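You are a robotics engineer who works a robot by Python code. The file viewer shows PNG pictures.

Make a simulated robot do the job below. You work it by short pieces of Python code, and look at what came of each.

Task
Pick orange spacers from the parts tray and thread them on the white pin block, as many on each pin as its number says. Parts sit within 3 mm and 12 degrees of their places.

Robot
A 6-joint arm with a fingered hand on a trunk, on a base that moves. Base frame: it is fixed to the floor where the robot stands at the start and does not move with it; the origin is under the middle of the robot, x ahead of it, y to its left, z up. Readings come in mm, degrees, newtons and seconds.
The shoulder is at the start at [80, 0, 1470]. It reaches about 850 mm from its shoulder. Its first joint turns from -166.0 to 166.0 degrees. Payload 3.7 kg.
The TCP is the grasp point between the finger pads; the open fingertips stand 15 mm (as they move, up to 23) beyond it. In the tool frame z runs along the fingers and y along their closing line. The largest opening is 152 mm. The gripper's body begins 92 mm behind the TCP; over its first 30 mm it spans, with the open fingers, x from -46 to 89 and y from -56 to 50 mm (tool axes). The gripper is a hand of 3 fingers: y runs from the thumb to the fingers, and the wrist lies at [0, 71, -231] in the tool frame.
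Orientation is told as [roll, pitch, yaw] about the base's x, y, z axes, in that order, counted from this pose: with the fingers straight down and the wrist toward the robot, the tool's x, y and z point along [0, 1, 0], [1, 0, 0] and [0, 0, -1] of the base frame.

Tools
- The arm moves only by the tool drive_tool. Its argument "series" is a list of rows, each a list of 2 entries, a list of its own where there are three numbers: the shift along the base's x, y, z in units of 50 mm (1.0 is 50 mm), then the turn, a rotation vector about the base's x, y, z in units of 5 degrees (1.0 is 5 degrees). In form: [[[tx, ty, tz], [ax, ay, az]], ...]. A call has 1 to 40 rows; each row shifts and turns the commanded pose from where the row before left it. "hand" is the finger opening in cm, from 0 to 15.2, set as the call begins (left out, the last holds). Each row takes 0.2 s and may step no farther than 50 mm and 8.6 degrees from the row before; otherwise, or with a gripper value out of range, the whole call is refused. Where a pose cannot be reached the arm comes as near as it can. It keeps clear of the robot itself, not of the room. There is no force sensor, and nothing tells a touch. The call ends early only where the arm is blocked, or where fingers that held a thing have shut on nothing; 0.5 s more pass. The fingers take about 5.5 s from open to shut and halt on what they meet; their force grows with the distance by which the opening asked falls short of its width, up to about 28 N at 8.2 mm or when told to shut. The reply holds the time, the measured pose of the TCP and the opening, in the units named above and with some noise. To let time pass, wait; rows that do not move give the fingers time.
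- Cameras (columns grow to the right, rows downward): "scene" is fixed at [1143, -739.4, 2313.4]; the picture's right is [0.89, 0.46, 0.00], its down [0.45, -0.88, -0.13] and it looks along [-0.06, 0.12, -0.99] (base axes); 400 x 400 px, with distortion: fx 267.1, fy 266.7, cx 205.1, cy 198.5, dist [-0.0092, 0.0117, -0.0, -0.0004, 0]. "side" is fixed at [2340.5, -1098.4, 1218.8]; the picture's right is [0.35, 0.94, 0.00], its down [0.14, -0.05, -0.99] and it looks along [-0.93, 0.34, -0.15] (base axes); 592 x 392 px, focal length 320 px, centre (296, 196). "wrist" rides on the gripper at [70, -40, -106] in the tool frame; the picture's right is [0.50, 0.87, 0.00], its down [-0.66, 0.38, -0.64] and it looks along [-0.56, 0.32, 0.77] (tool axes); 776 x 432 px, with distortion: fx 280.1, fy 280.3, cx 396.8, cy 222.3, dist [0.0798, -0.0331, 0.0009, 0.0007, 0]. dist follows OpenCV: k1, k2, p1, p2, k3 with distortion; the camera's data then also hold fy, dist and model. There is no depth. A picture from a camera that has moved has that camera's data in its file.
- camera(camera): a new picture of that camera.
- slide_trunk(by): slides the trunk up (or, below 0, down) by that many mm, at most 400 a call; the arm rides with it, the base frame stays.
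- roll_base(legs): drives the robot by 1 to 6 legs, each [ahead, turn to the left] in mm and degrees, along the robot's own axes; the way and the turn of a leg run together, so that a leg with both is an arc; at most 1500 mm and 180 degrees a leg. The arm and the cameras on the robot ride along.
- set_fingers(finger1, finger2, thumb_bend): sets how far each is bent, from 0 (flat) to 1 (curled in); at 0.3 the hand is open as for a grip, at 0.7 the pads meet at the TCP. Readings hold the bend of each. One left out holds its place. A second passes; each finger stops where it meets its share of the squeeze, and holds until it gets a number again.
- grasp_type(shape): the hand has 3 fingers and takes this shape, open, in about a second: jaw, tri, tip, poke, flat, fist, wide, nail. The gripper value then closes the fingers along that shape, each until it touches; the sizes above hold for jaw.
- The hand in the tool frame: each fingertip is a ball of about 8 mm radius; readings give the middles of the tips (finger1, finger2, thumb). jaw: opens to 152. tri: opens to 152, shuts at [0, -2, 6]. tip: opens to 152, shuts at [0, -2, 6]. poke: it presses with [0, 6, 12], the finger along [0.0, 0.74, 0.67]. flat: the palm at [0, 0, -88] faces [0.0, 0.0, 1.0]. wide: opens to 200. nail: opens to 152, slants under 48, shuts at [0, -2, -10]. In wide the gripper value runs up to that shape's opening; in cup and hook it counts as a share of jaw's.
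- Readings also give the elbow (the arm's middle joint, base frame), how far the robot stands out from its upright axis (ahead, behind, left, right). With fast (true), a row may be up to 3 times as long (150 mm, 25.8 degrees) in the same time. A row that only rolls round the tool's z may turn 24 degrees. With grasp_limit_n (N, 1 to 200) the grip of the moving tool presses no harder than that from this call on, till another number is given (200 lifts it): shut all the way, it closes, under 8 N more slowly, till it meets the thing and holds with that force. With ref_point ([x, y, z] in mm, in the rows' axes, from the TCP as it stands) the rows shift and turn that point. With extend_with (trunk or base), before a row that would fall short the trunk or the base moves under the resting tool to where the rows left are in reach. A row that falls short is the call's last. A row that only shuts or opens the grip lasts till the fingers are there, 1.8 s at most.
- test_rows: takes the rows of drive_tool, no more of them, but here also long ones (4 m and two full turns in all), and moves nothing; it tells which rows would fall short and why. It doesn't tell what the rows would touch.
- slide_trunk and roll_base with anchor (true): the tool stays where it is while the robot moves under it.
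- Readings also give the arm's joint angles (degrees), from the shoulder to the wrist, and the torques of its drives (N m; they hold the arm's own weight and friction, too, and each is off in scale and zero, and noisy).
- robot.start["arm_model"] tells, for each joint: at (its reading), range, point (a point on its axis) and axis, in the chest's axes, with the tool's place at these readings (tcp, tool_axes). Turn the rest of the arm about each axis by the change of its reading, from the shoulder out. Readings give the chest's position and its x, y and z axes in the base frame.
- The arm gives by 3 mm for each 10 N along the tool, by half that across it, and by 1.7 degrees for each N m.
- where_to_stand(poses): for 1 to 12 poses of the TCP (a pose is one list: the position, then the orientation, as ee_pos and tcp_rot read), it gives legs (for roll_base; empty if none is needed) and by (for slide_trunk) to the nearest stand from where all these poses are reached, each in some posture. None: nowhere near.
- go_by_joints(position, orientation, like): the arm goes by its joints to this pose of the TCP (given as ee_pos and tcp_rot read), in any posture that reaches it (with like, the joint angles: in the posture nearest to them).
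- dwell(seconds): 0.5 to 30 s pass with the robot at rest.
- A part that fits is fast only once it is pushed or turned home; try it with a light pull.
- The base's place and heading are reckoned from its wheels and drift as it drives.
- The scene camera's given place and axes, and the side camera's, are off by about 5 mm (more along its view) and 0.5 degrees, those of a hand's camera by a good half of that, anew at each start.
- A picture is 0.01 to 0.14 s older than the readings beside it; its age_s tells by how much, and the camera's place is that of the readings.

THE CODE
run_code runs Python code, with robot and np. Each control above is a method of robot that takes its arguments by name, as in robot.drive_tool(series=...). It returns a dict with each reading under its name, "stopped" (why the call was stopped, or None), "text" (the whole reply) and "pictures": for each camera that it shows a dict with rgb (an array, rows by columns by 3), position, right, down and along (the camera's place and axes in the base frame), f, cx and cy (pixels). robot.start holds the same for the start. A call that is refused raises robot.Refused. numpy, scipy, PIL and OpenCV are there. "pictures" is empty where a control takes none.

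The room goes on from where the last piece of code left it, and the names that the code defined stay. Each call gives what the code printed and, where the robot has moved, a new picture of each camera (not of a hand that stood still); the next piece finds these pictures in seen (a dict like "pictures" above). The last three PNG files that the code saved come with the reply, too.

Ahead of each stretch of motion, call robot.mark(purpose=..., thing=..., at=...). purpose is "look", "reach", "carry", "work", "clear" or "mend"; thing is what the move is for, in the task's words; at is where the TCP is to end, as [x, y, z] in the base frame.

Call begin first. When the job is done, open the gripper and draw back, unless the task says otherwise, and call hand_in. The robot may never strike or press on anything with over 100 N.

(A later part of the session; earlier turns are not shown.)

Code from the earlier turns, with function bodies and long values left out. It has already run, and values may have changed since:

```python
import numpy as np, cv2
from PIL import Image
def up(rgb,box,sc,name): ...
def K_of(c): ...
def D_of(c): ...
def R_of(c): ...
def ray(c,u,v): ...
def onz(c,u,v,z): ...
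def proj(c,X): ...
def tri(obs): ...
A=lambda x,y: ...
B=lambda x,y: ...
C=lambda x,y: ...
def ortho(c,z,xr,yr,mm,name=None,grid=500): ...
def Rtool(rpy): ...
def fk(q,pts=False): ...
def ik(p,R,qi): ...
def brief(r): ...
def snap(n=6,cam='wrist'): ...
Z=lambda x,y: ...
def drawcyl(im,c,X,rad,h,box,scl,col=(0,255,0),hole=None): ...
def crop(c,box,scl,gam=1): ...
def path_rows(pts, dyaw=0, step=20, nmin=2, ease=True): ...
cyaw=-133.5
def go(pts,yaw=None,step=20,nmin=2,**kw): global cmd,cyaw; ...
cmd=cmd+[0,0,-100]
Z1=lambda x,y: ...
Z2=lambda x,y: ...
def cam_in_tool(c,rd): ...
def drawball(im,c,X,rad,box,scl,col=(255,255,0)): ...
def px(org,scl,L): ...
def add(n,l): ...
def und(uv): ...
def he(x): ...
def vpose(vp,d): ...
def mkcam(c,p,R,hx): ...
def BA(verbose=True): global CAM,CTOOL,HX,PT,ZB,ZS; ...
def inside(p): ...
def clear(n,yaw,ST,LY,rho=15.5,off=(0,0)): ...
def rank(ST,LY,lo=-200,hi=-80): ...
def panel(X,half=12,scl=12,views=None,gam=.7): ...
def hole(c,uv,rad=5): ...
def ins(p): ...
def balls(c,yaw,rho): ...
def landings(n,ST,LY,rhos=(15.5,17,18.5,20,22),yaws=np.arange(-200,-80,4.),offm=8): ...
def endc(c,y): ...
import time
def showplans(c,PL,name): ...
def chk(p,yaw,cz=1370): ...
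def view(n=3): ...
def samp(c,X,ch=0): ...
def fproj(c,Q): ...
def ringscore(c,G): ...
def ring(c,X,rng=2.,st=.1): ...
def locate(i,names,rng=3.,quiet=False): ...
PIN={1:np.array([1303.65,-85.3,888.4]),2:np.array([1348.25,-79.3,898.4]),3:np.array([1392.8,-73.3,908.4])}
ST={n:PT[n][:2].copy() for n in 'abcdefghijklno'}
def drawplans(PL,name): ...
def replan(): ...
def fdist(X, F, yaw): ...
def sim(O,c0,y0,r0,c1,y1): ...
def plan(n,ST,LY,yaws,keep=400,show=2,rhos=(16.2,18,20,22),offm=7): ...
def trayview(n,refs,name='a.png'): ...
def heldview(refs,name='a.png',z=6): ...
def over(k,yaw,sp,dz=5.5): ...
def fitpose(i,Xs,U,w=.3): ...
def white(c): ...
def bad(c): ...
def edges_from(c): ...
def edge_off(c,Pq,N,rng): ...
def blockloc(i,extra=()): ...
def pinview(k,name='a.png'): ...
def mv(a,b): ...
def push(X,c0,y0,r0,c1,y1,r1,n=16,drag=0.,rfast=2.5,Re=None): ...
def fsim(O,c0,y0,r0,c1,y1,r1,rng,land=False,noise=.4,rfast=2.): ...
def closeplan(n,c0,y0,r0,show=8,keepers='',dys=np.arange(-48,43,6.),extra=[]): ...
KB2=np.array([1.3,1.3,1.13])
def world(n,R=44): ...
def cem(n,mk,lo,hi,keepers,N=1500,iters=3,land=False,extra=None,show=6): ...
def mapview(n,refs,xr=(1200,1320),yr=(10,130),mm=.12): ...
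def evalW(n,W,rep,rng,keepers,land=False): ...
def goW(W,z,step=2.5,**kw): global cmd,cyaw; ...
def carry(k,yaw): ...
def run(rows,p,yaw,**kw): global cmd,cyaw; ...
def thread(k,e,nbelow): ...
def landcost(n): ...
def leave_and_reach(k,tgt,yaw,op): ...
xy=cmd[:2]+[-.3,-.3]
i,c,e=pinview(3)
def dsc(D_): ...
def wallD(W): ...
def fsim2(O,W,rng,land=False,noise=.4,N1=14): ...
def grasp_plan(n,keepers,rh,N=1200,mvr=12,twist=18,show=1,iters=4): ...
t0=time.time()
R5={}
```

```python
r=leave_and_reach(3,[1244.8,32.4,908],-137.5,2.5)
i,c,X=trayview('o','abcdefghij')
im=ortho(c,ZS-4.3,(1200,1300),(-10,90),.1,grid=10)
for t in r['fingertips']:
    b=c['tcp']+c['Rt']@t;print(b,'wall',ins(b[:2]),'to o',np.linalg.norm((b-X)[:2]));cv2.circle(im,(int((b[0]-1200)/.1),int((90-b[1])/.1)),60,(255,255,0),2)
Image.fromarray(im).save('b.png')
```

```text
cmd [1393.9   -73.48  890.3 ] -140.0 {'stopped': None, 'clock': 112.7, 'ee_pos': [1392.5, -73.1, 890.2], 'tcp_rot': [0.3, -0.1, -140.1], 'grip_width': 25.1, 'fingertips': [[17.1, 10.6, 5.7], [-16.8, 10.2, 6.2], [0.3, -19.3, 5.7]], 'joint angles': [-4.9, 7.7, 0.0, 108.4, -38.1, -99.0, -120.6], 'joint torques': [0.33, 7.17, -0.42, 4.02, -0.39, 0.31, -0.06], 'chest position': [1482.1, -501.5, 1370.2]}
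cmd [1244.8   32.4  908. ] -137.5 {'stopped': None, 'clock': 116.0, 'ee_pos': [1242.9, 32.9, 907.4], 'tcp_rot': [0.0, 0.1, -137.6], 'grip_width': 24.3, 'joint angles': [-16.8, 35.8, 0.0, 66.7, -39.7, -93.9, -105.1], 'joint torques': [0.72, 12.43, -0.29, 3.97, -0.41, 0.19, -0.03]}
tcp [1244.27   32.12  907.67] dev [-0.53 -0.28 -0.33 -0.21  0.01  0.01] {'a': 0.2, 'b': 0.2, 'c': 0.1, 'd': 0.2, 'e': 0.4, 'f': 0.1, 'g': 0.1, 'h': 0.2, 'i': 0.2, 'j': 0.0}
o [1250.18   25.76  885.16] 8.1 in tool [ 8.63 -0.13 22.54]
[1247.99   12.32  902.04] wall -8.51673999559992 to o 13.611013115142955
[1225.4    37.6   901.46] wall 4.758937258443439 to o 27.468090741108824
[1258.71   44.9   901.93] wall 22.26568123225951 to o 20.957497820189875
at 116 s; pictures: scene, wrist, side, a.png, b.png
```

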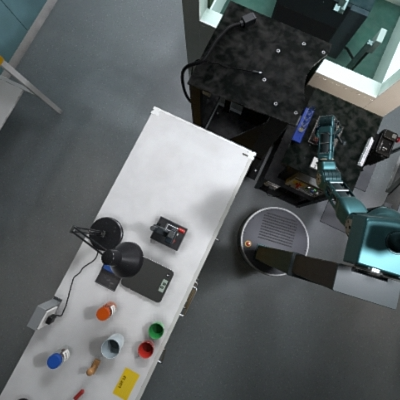

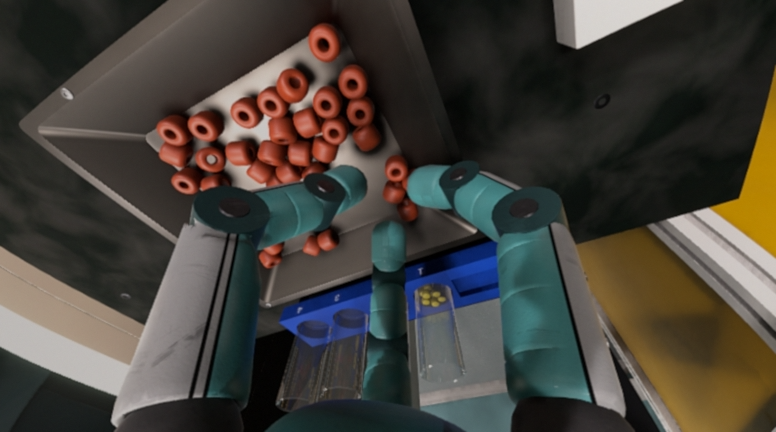

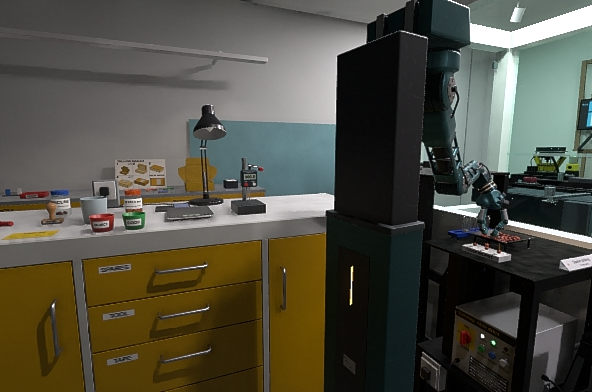

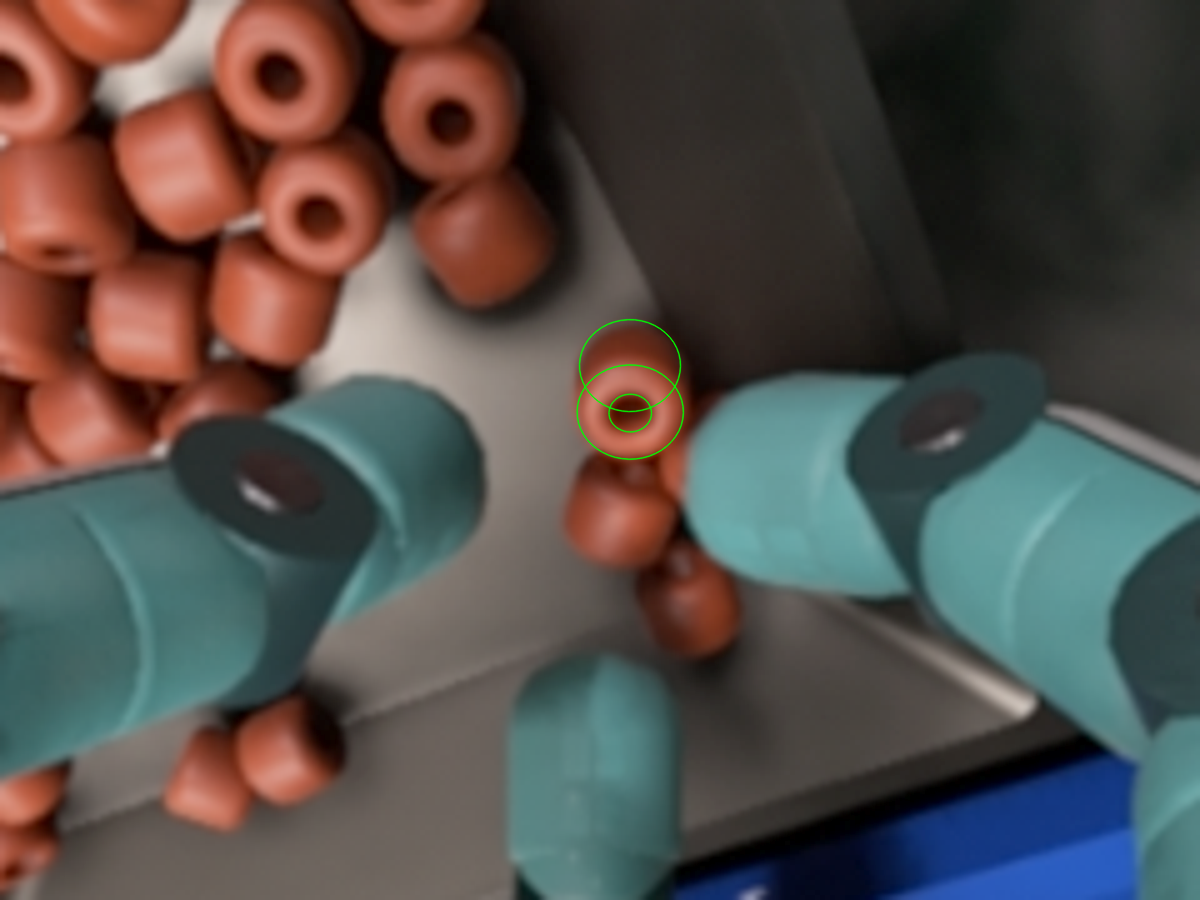

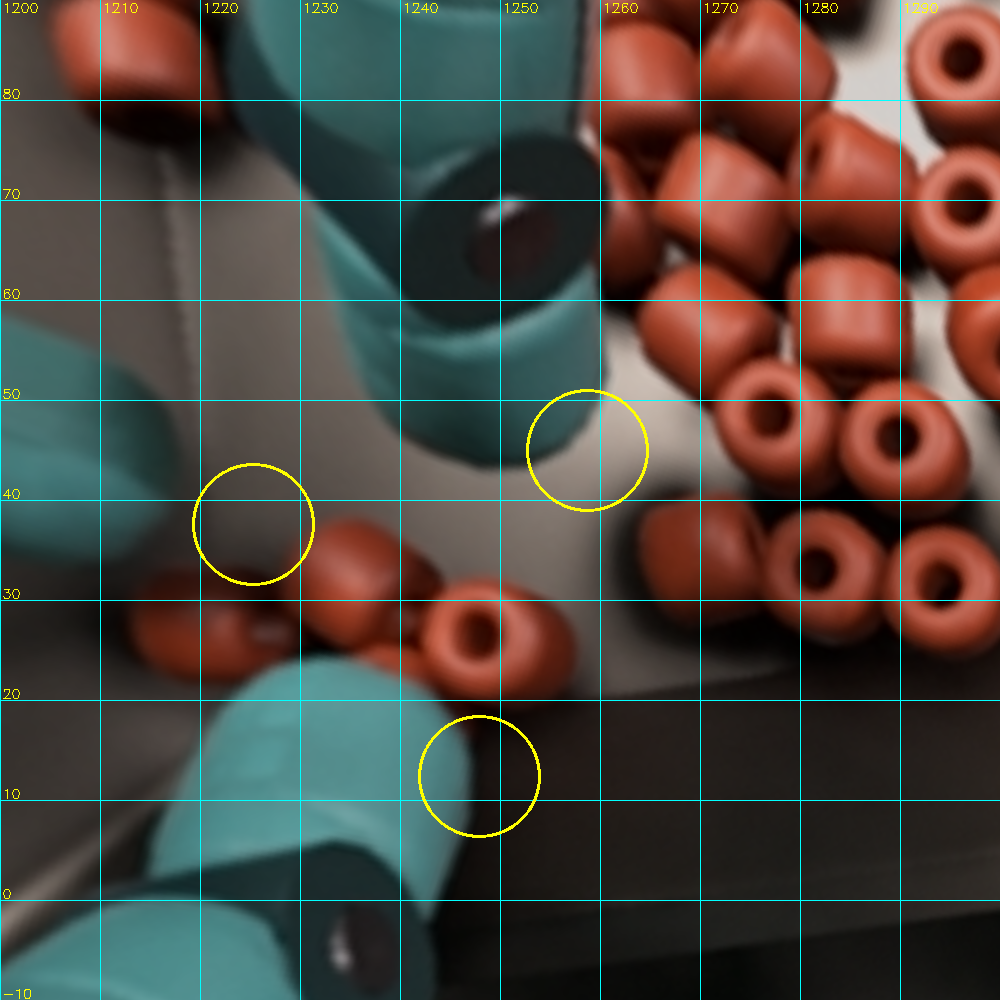

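```python
PT['o']=X;ST['o']=X[:2].copy();mv((1237,33),(1236,31.5));mv((1223,27.5),(1221.5,27.5))
Wt=np.array([[[1247,32.6,-141,19.8,5.5],[1247.5,44,-138,19.8,0],[1248.5,47,-139,19.8,0]],[[1247,32.6,-141,19.8,5.5],[1246.5,44,-136,19.8,0],[1247.5,48,-137,19.8,0]]])
cost,jam,gap,Xf,disp,nm=evalW('o',Wt,40,np.random.default_rng(2),'');print(cost,jam,gap,Xf[:,0],disp.sum(1))
j=int(np.argmin(cost));Wj=Wt[j]
if jam[j]<.3:
    r=goW([Wj[0,:3]+[.4,0,0],Wj[0,:3]+[.4,0,0],Wj[1,:3],Wj[2,:3]],[902,895.9,890.7,890.3],step=3)
    i,c,X=mapview('o','abghij',yr=(0,120))
```

```text
[2.1  3.04] [1.88 2.75] [18.97 19.56] [1249.22+46.33j 1248.91+47.44j] [56.26 59.22]
at 116 s; pictures: none, as the robot has not moved
```

```python
res=grasp_plan('o','',19.8,N=2000,show=5,iters=6)
res2=grasp_plan('o','',20.01,N=2000,show=5,iters=6)
```

```text
o 19.8 [[1245.6, 30.6, -139.7, 19.8, 6.4], [1251.5, 42.6, -157.7, 19.8, 0.0], [1251.3, 47.2, -142.2, 19.8, 0.0]] cost 1.88 jam 0.75 gap 20.4 tot 78 {'o': (1252, 47), 'd': (1295, 44), 'e': (1285, 48)}
[[1248.2, 32.6, -149.0, 19.8, 5.8], [1250.5, 44.6, -131.9, 19.8, 0.0], [1248.1, 46.7, -136.4, 19.8, 0.0]] cost 2.11 jam 1.25 gap 18.1 tot 63 {'o': (1248, 46)}
[[1247.7, 32.9, -143.8, 19.8, 6.2], [1249.0, 44.5, -128.9, 19.8, 0.0], [1245.1, 49.8, -124.9, 19.8, 0.0]] cost 2.15 jam 1.25 gap 19.0 tot 66 {'o': (1245, 49)}
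[[1249.1, 33.0, -147.0, 19.8, 6.1], [1247.3, 43.8, -129.3, 19.8, 0.0], [1247.5, 50.6, -129.5, 19.8, 0.0]] cost 2.64 jam 1.75 gap 20.4 tot 73 {'o': (1247, 50)}
[[1243.8, 30.7, -141.0, 19.8, 6.2], [1245.2, 41.6, -123.6, 19.8, 0.0], [1250.9, 49.7, -127.1, 19.8, 0.0]] cost 2.74 jam 1.84 gap 21.3 tot 55 {'o': (1250, 48)}
o 20.01 [[1249.4, 32.8, -146.9, 20.0, 6.1], [1250.6, 43.9, -144.9, 20.0, 0.0], [1249.9, 46.2, -138.7, 17.5, 0.0]] cost 0.81 jam 0.00 gap 18.3 tot 63 {'o': (1249, 45), 'e': (1281, 49)}
[[1247.8, 33.0, -148.1, 20.0, 5.9], [1250.2, 44.8, -146.6, 20.0, 0.0], [1251.7, 45.6, -138.2, 17.5, 0.0]] cost 0.81 jam 0.00 gap 19.8 tot 63 {'o': (1252, 45), 'e': (1280, 48)}
[[1247.3, 31.3, -148.3, 20.0, 6.2], [1251.1, 43.3, -145.8, 20.0, 0.0], [1250.6, 42.8, -137.0, 17.5, 0.0]] cost 0.82 jam 0.00 gap 17.3 tot 59 {'o': (1251, 42), 'd': (1292, 44), 'e': (1281, 49)}
[[1246.5, 33.4, -143.2, 20.0, 6.3], [1247.0, 45.4, -129.2, 20.0, 0.0], [1249.4, 43.0, -111.3, 17.5, 0.0]] cost 0.88 jam 0.00 gap 18.5 tot 58 {'o': (1250, 43), 'b': (1296, 30), 'c': (1285, 33)}
[[1245.7, 33.6, -137.4, 20.0, 6.2], [1246.8, 45.6, -124.9, 20.0, 0.0], [1250.2, 38.3, -109.1, 17.5, 0.0]] cost 0.88 jam 0.00 gap 17.5 tot 62 {'o': (1250, 39), 'b': (1296, 30), 'c': (1285, 33)}
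at 116 s; pictures: none, as the robot has not moved
```

```python
Wj=Wt[0]
r=goW([Wj[0,:3]+[.4,0,0],Wj[0,:3]+[.4,0,0],Wj[1,:3],Wj[2,:3]],[902,895.9,890.7,890.3],step=3)
i,c,X=mapview('o','abghij',yr=(0,120))
```

```text
cmd [1248.5   47.   890.3] -139.0 {'stopped': None, 'clock': 119.1, 'ee_pos': [1247.7, 47.2, 890.4], 'tcp_rot': [0.3, 0.0, -139.1], 'grip_width': 24.1, 'fingertips': [[18.0, 11.2, 5.8], [-16.8, 10.2, 6.2], [0.3, -19.3, 5.7]], 'joint angles': [-15.5, 38.5, 0.0, 58.2, -39.5, -89.6, -101.3], 'joint torques': [0.6, 11.77, -0.25, 3.64, -0.46, 0.15, -0.04]}
tcp [1247.8    46.12  891.08] dev [-0.7  -0.88  0.78 -0.11 -0.    0.01] {'a': 0.1, 'b': 0.2, 'g': 0.3, 'h': 0.0, 'i': 0.2}
o [1252.04   46.23  885.16] 2.1 in tool [ 2.68 -3.28  5.92]
at 119 s; pictures: scene, wrist, side, a.png, b.png
```

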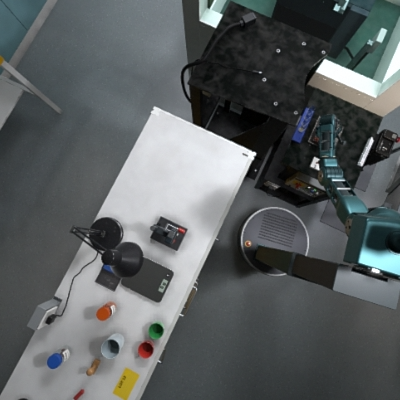

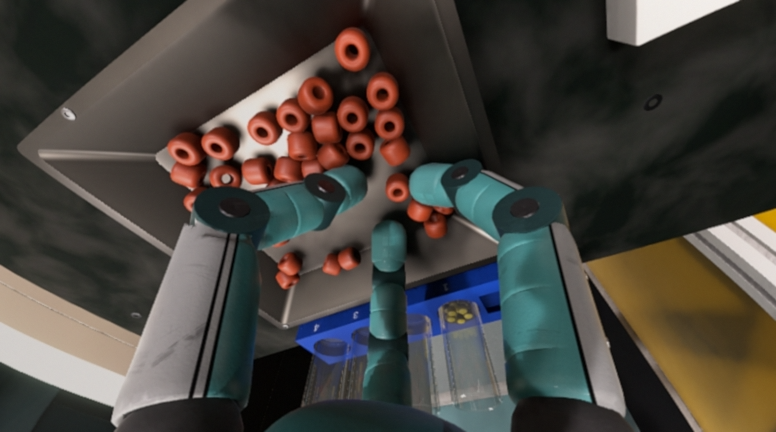

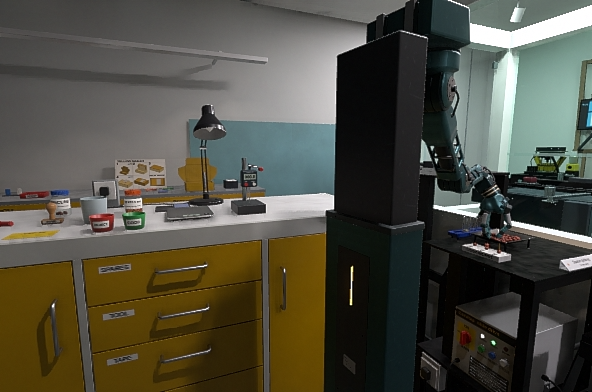

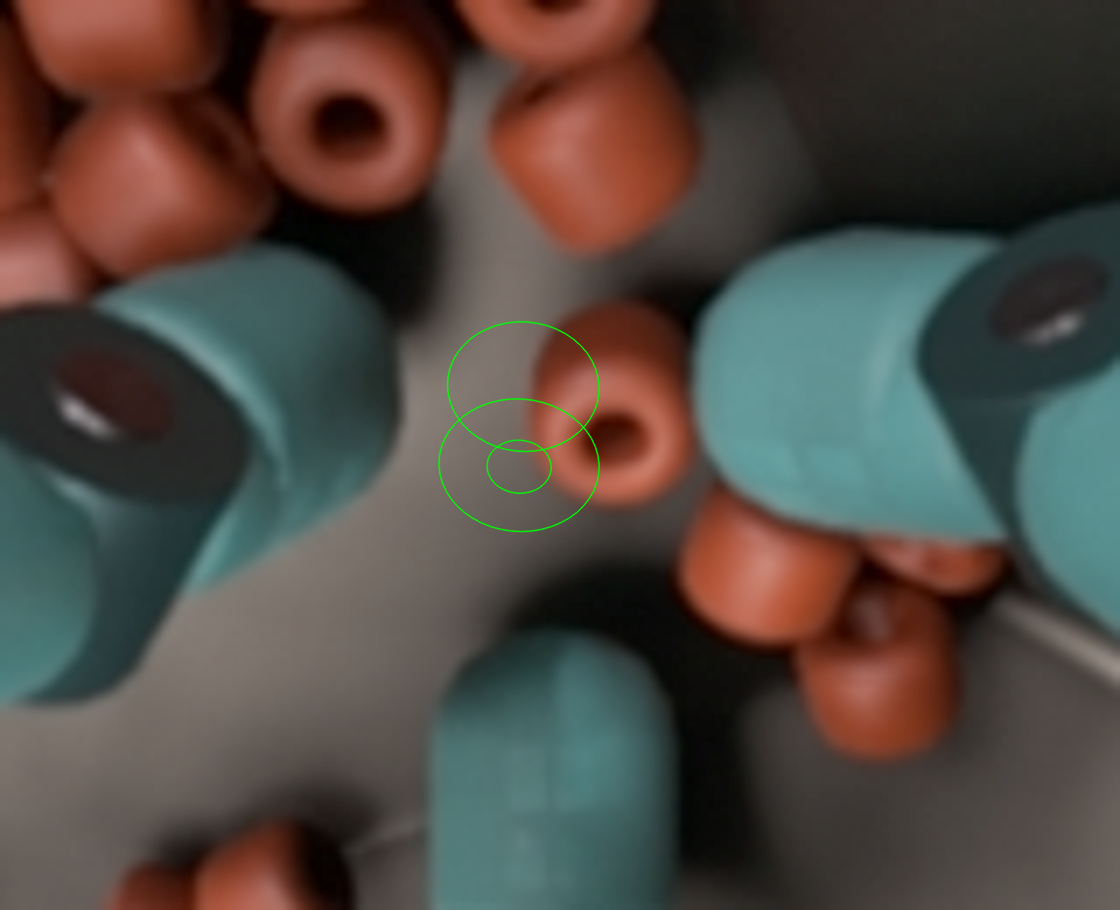

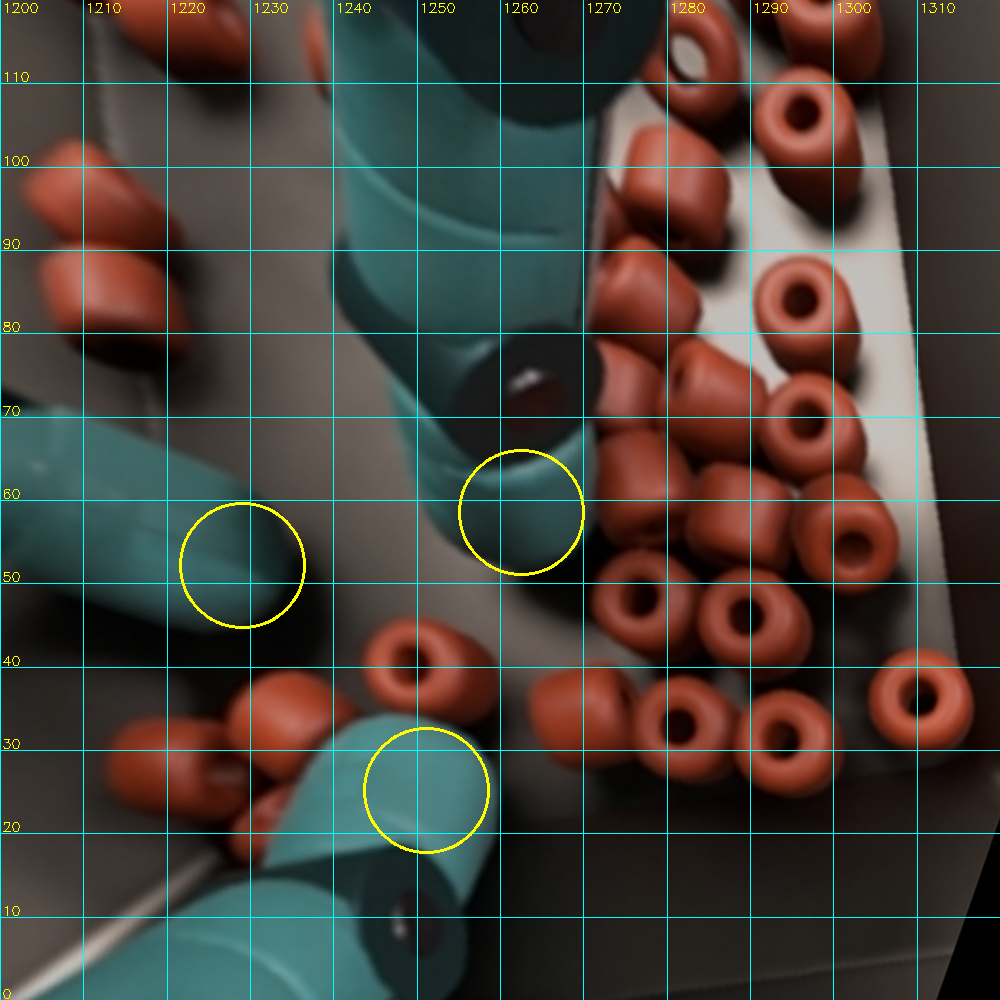

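```python
r=go([cmd+[1.5,-1.5,-.3]],nmin=2,hand=0,grasp_limit_n=5)
i,c,X=heldview('abghi','b.png')
rh=np.hypot(*np.array(r['fingertips'])[:,:2].T);print(rh)
if 10.5<rh.mean()<12.8:
    robot.mark(purpose='carry',thing='orange spacer to pin 3',at=[1394,-73,900.5])
    r=go([cmd+[0,0,26]],step=6.5)
    i,c,X=heldview('abghij');iL=i
    ortho(c,ZS-4.3,(1225,1335),(5,155),.125,'c.png',grid=10)
```

```text
cmd [1250.    45.5  890. ] -139.0 {'stopped': None, 'clock': 120.0, 'ee_pos': [1249.0, 45.8, 890.4], 'tcp_rot': [0.1, 0.1, -139.1], 'grip_width': 8.4, 'fingertips': [[13.0, 7.7, 6.8], [-8.5, 5.0, 6.6], [-0.2, -13.8, 7.3]], 'joint angles': [-15.4, 38.0, 0.0, 59.1, -39.5, -89.8, -101.5], 'joint torques': [0.75, 11.18, -0.38, 3.3, -0.41, 0.01, -0.12], 'chest position': [1482.1, -501.7, 1370.2]}
tcp [1249.54   45.38  891.57] dev [-0.46 -0.12  1.57 -0.08 -0.   -0.03] {'a': 0.2, 'b': 0.2, 'g': 0.1, 'h': 0.1, 'i': 0.2}
bore in tool [ 2.   -1.45  6.  ] 6.1
[15.11  9.86 13.8 ]
at 120 s; pictures: scene, wrist, side, b.png
```

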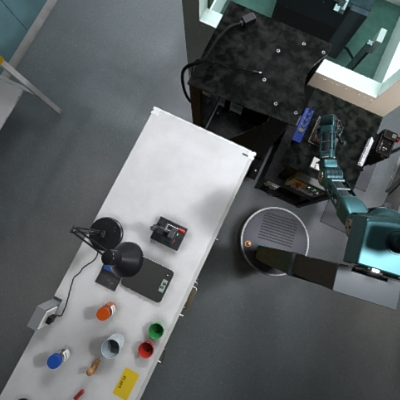

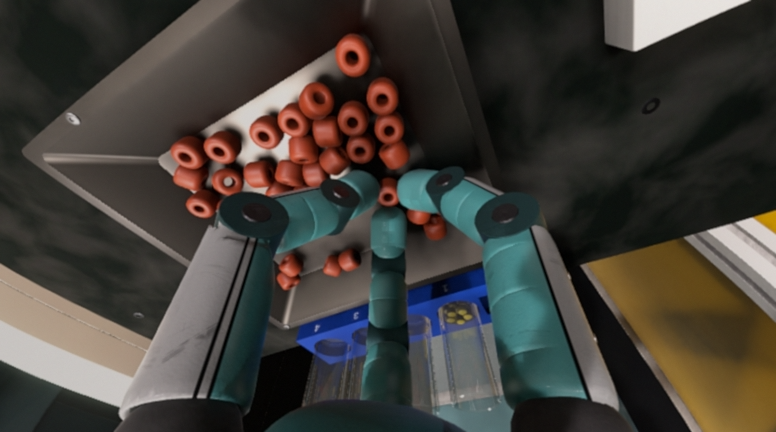

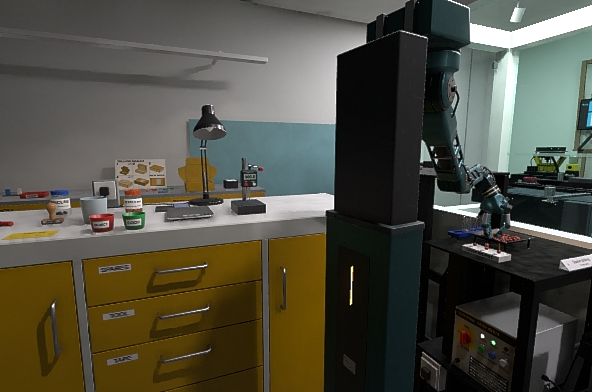

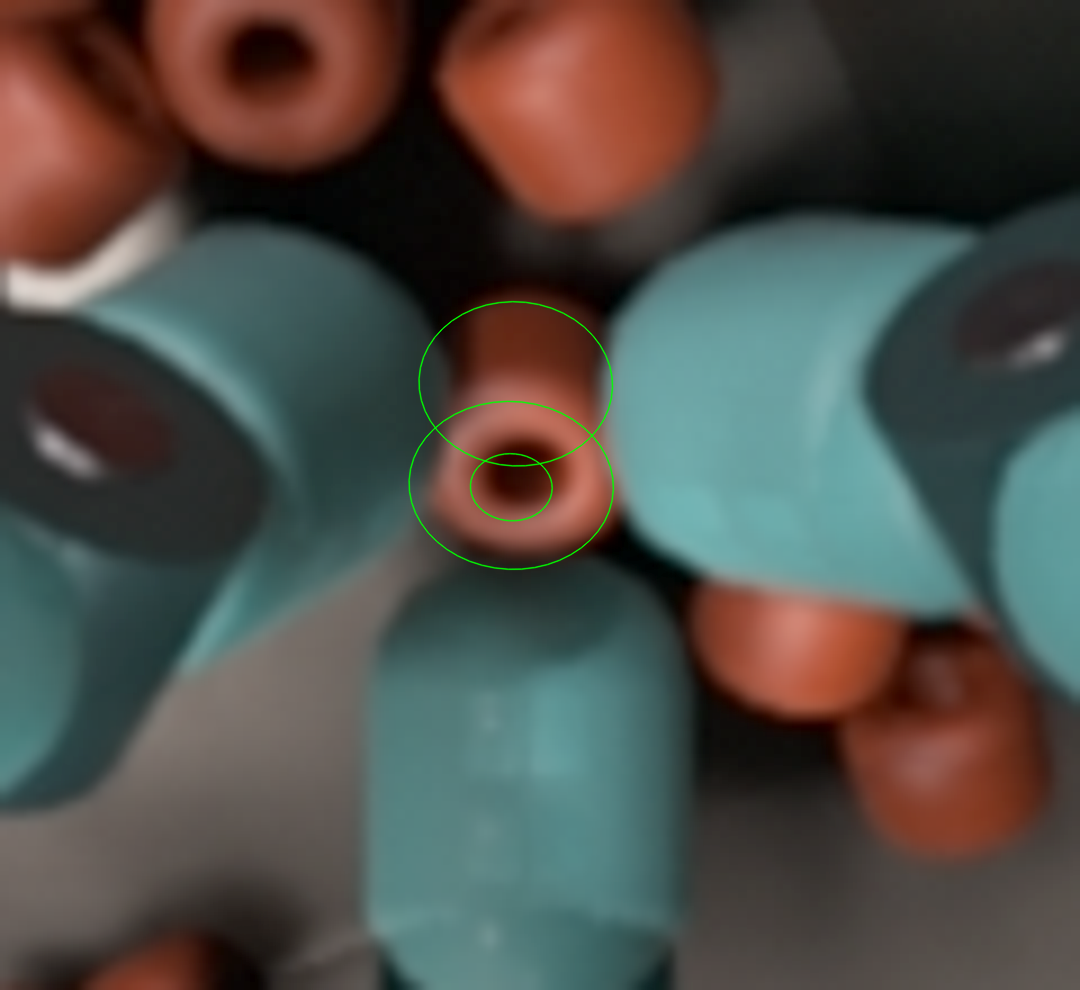

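```python
def heldview(refs,name='a.png',z=6):
    i=view()
    if refs: locate(i,refs)
    c=CAM[i];ct=mkcam(c,np.zeros(3),np.eye(3),HX)
    X,q=ring(ct,np.array([0,0,z]),4.5,.1);print('bore in tool',X,round(q,1))
    box=(330,145,450,255);im=crop(c,box,8,.8);drawcyl(im,ct,X,5.5,-10,box,8,hole=2.2);Image.fromarray(im).save(name);return i,c,X
i,c,X=heldview('abghi','b.png');zt=c['tcp'][2]-ZS
robot.mark(purpose='carry',thing='orange spacer to pin 3',at=[1394,-73,900.5])
r=go([cmd+[0,0,26]],step=6.5)
i,c,X=heldview('abghij',z=zt);iL=i
ortho(c,ZS-4.3,(1225,1335),(5,155),.125,'c.png',grid=10);
```

```text
tcp [1249.55   45.37  891.57] dev [-0.45 -0.13  1.57 -0.07 -0.01 -0.03] {'a': 0.2, 'b': 0.2, 'g': 0.1, 'h': 0.1, 'i': 0.2}
bore in tool [ 3.2  -1.28  6.  ] 8.4
cmd [1250.    45.5  916. ] -139.0 {'stopped': None, 'clock': 121.3, 'ee_pos': [1250.2, 46.2, 913.9], 'tcp_rot': [0.2, 0.0, -139.1], 'grip_width': 8.2, 'fingertips': [[12.6, 6.3, 6.2], [-6.6, 3.3, 5.9], [0.1, -12.1, 6.1]], 'joint angles': [-15.4, 38.0, 0.0, 64.6, -39.6, -94.0, -105.1], 'joint torques': [0.27, 13.48, -0.16, 3.95, -0.46, 0.09, -0.05], 'chest position': [1482.1, -501.4, 1370.2]}
tcp [1251.     44.95  915.83] dev [ 1.   -0.55 -0.17 -0.11 -0.01 -0.03] {'a': 0.1, 'b': 0.2, 'g': 0.2, 'h': 0.1, 'i': 0.2, 'j': 0.0}
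bore in tool [ 3.43 -1.25  6.42] 7.7
at 121 s; pictures: scene, wrist, side, b.png, a.png, c.png
```

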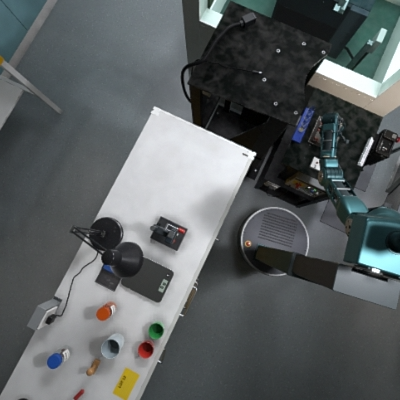

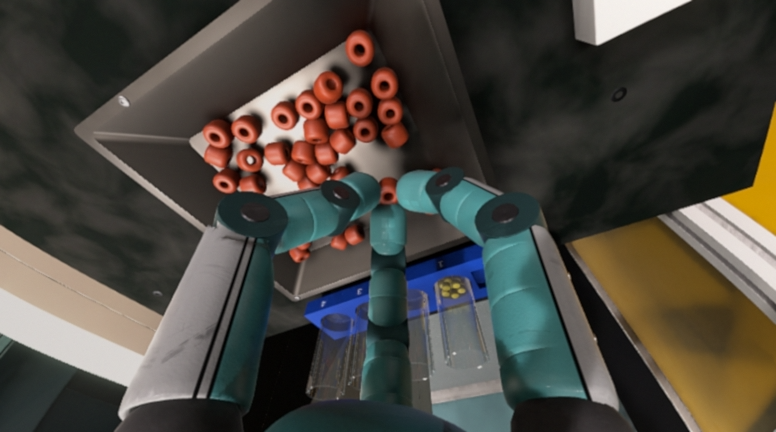

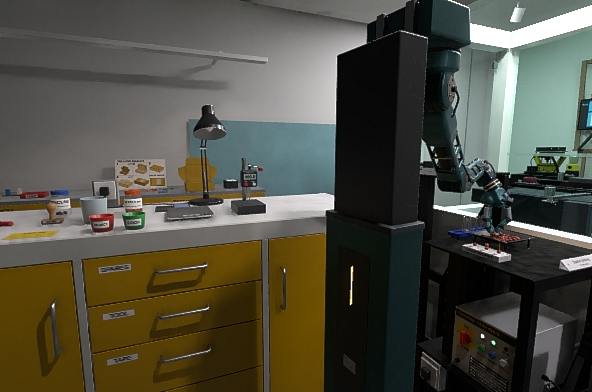

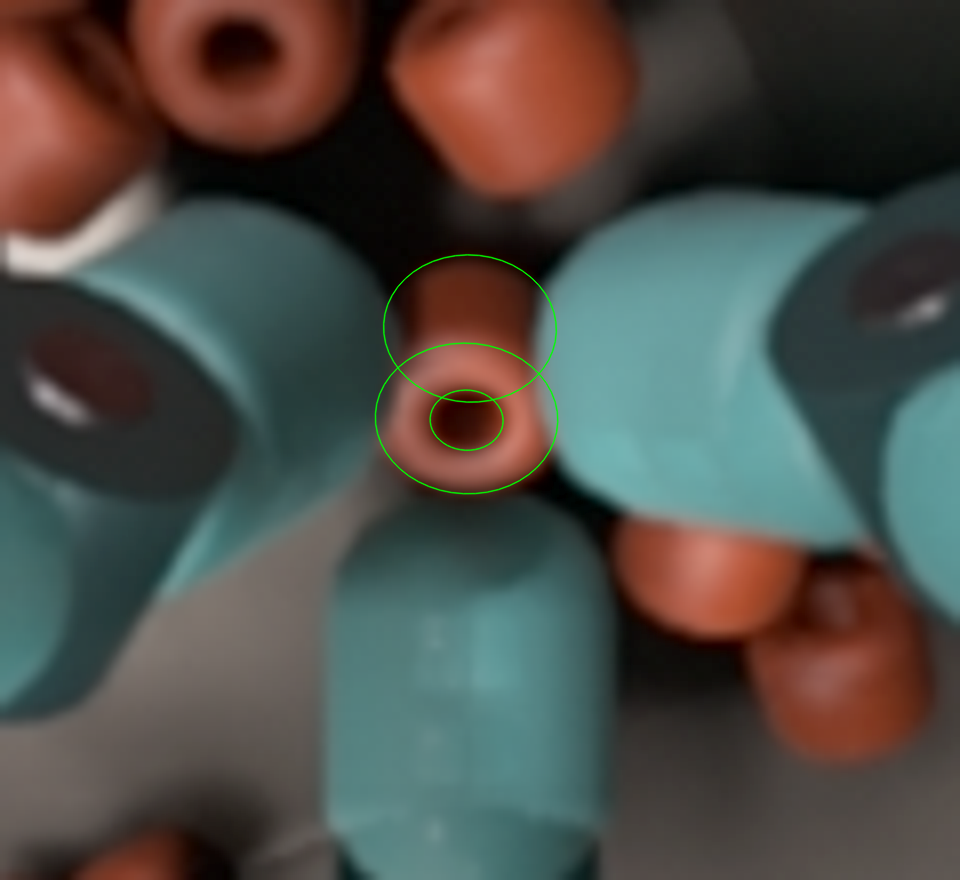

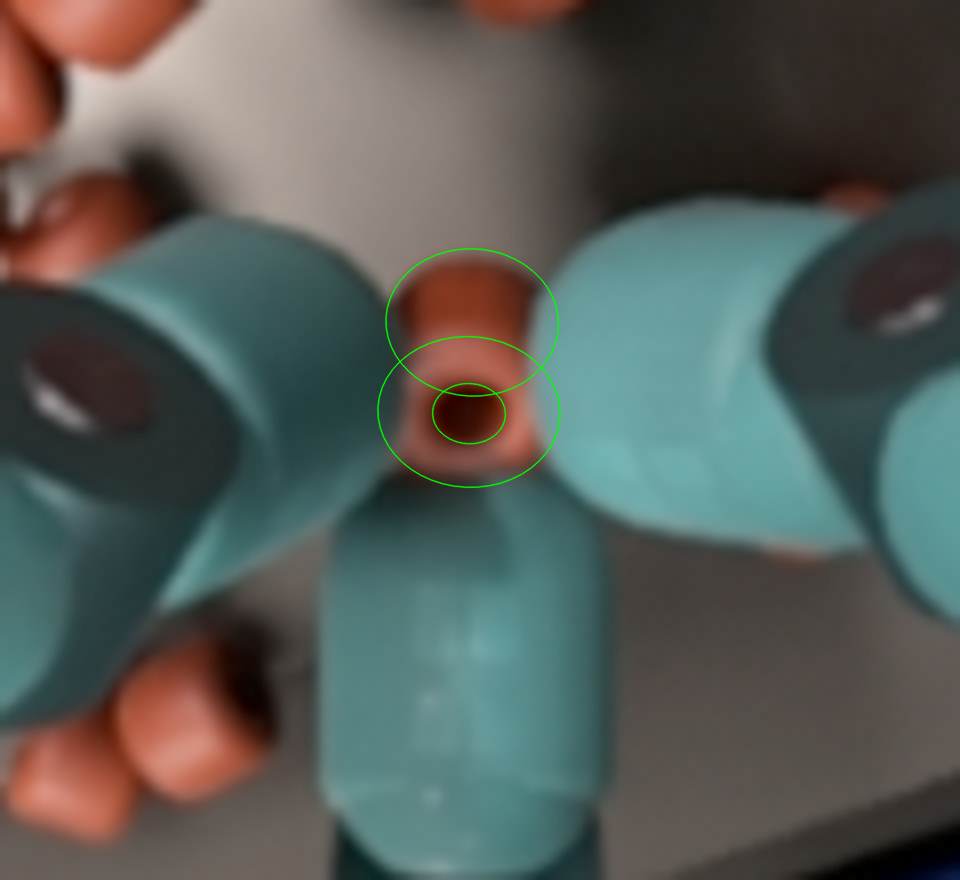

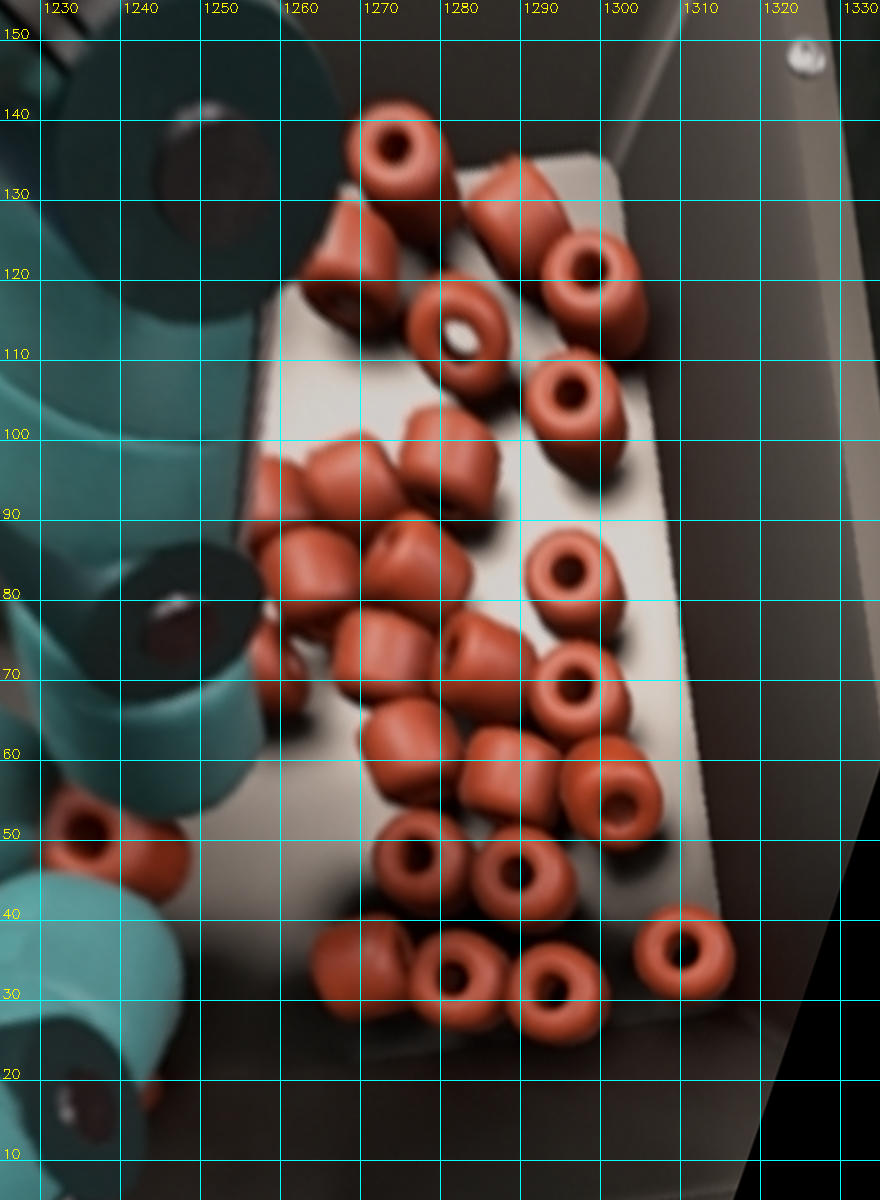

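```python
sp=np.array([2.9,-1.3,6.3]);del ST['o']
r=carry(3,-139)
i,c,e=pinview(3)
print(ring(mkcam(c,np.zeros(3),np.eye(3),HX),np.array([3,-1,6.3]),2))
```

```text
cmd [1390.17  -71.66  926.9 ] -139.0 {'stopped': None, 'clock': 124.2, 'ee_pos': [1390.5, -71.9, 926.3], 'tcp_rot': [0.0, 0.1, -139.1], 'grip_width': 7.9, 'joint angles': [-5.4, 10.0, 0.0, 113.6, -38.9, -104.4, -125.6], 'joint torques': [0.37, 7.44, -0.4, 4.05, -0.35, 0.37, -0.11]}
blockloc n 415 dev [ 0.75 -0.94  0.72  0.02  0.07 -0.16] med 0.1
pin tip - spacer bottom [-1.03  0.65 -2.91]
(array([ 3.47, -1.35,  6.3 ]), np.float32(6.301473))
at 124 s; pictures: scene, wrist, side, a.png
```

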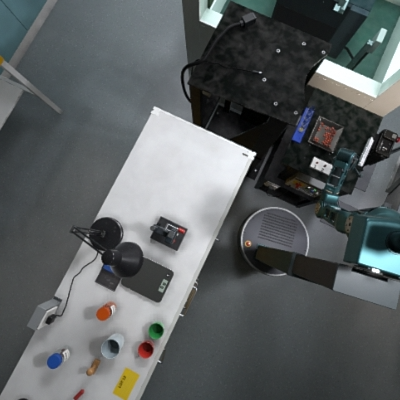

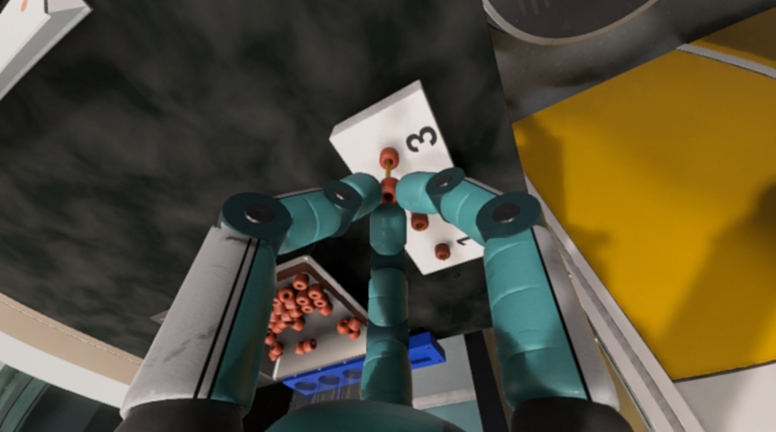

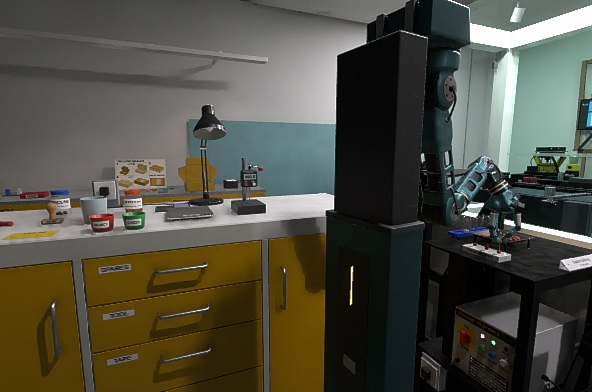

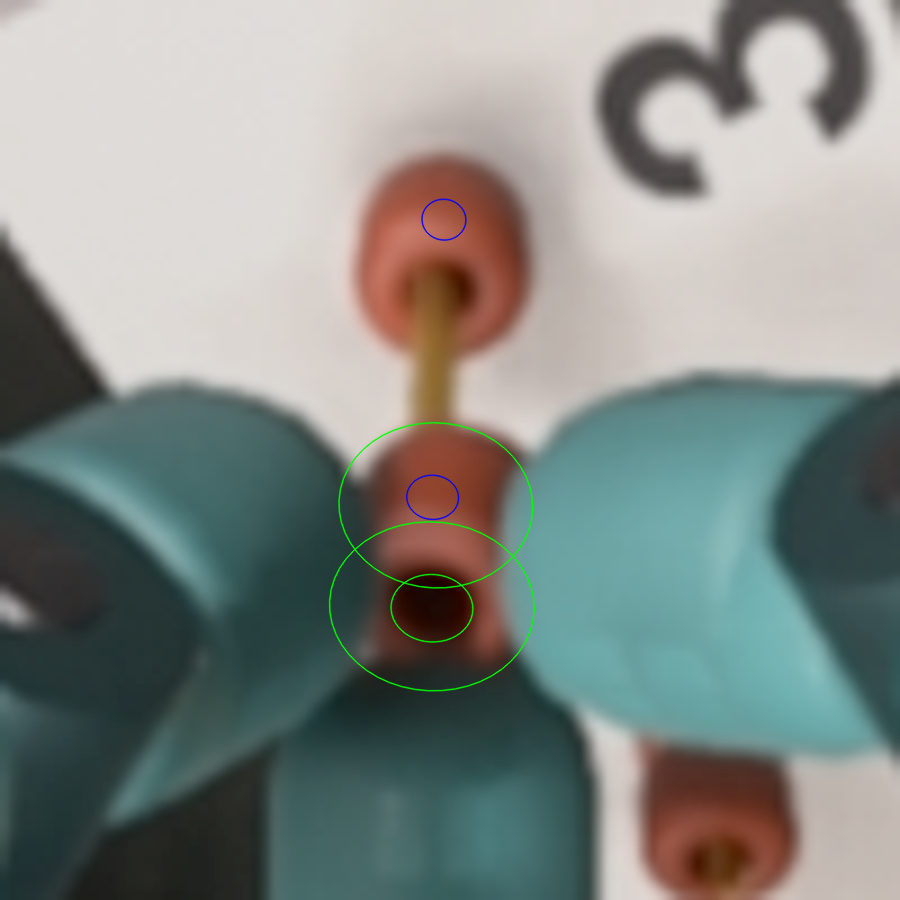

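```python
sp=np.array([3.65,-.9,6.3]);e=PIN[3]-(c['tcp']+c['Rt']@(sp+[0,0,10]));print(e)
r=go([cmd+[e[0]*.9,e[1]*.85,-2]],nmin=2)
i,c,e=pinview(3)
```

```text
[-1.21  1.48 -2.91]
cmd [1389.07  -70.41  924.9 ] -139.0 {'stopped': None, 'clock': 125.1, 'ee_pos': [1389.1, -71.2, 924.4], 'tcp_rot': [0.0, 0.1, -139.1], 'grip_width': 6.7, 'fingertips': [[9.5, 6.4, 5.3], [-4.0, 2.2, 3.5], [0.3, -9.1, 5.5]], 'joint angles': [-5.5, 10.3, 0.0, 113.0, -38.9, -104.2, -125.4], 'joint torques': [0.66, 7.29, -0.31, 3.34, -0.15, 0.51, 0.03], 'chest position': [1481.8, -502.8, 1370.4]}
blockloc n 430 dev [ 0.52 -0.64  2.09  0.03  0.07 -0.16] med 0.11
pin tip - spacer bottom [ 0.11 -0.08 -2.29]
at 125 s; pictures: scene, wrist, side, a.png
```

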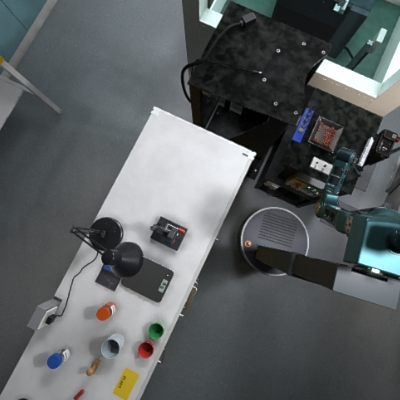

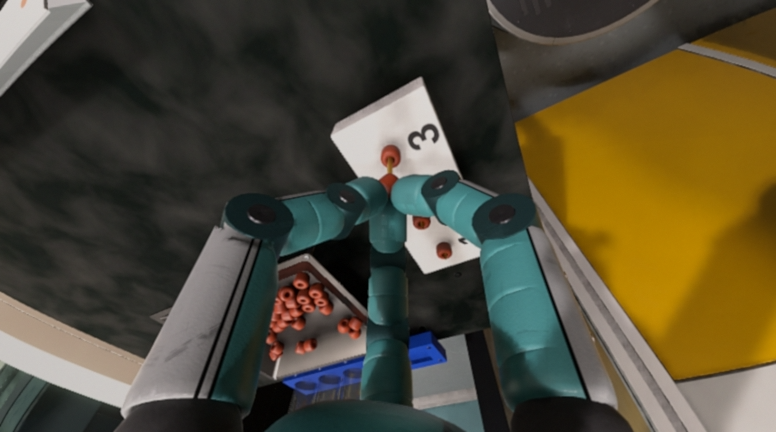

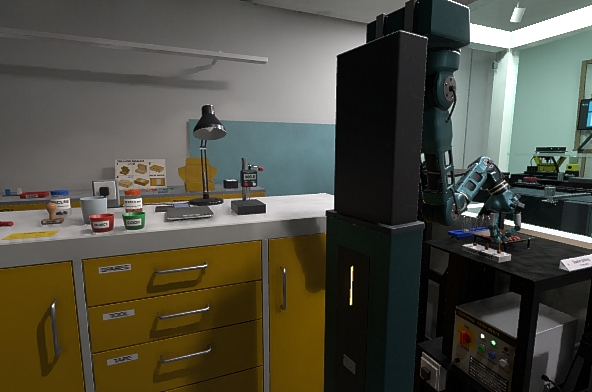

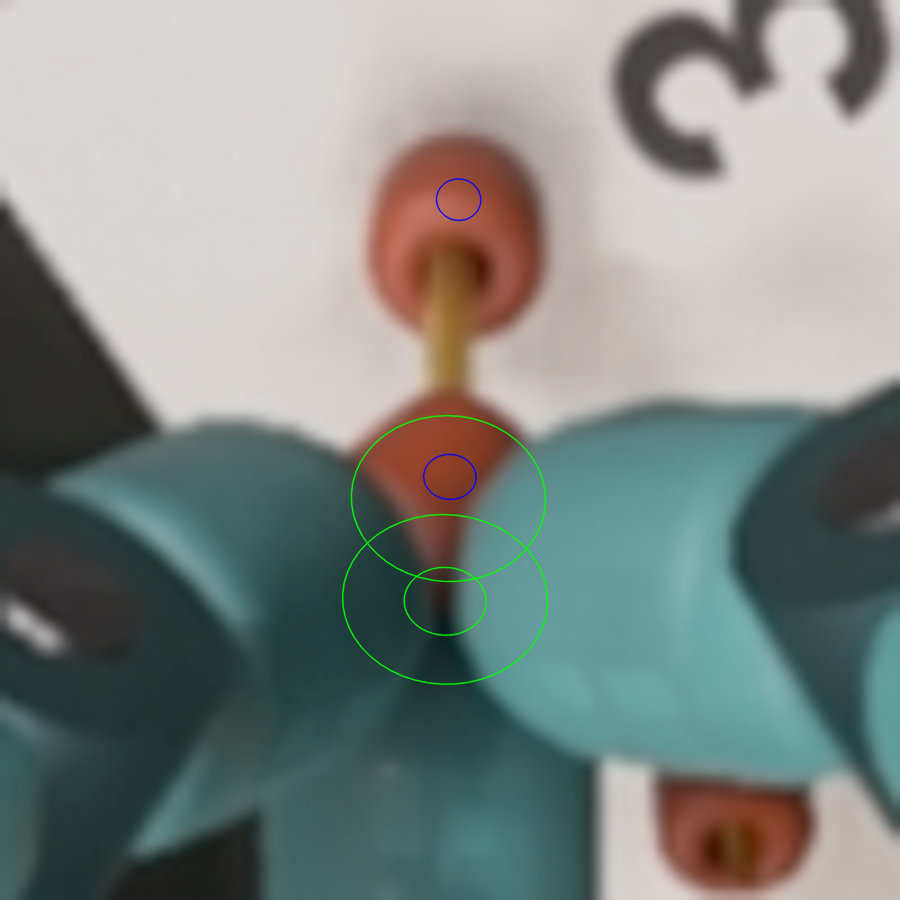

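```python
cc=snap(8);c2=mkcam(cc,c['tcp'],c['Rt'],HX)
box=(365,150,415,210);a=crop(c2,box,14,.6);b=crop(CAM[i-1],box,14,.6)
Image.fromarray(np.hstack([b,a])).save('a.png')
sdv=snap(8,'side');Image.fromarray(crop(sdv,(475,222,520,262),24,.6)).save('b.png')
scv=snap(8,'scene');Image.fromarray(crop(scv,(308,148,352,184),24,.7)).save('c.png')
print(np.abs(cc['f32']-c['f32'])[165:200,375:405].mean())
```

```text
0.5558334
at 125 s; pictures: a.png, b.png, c.png
```

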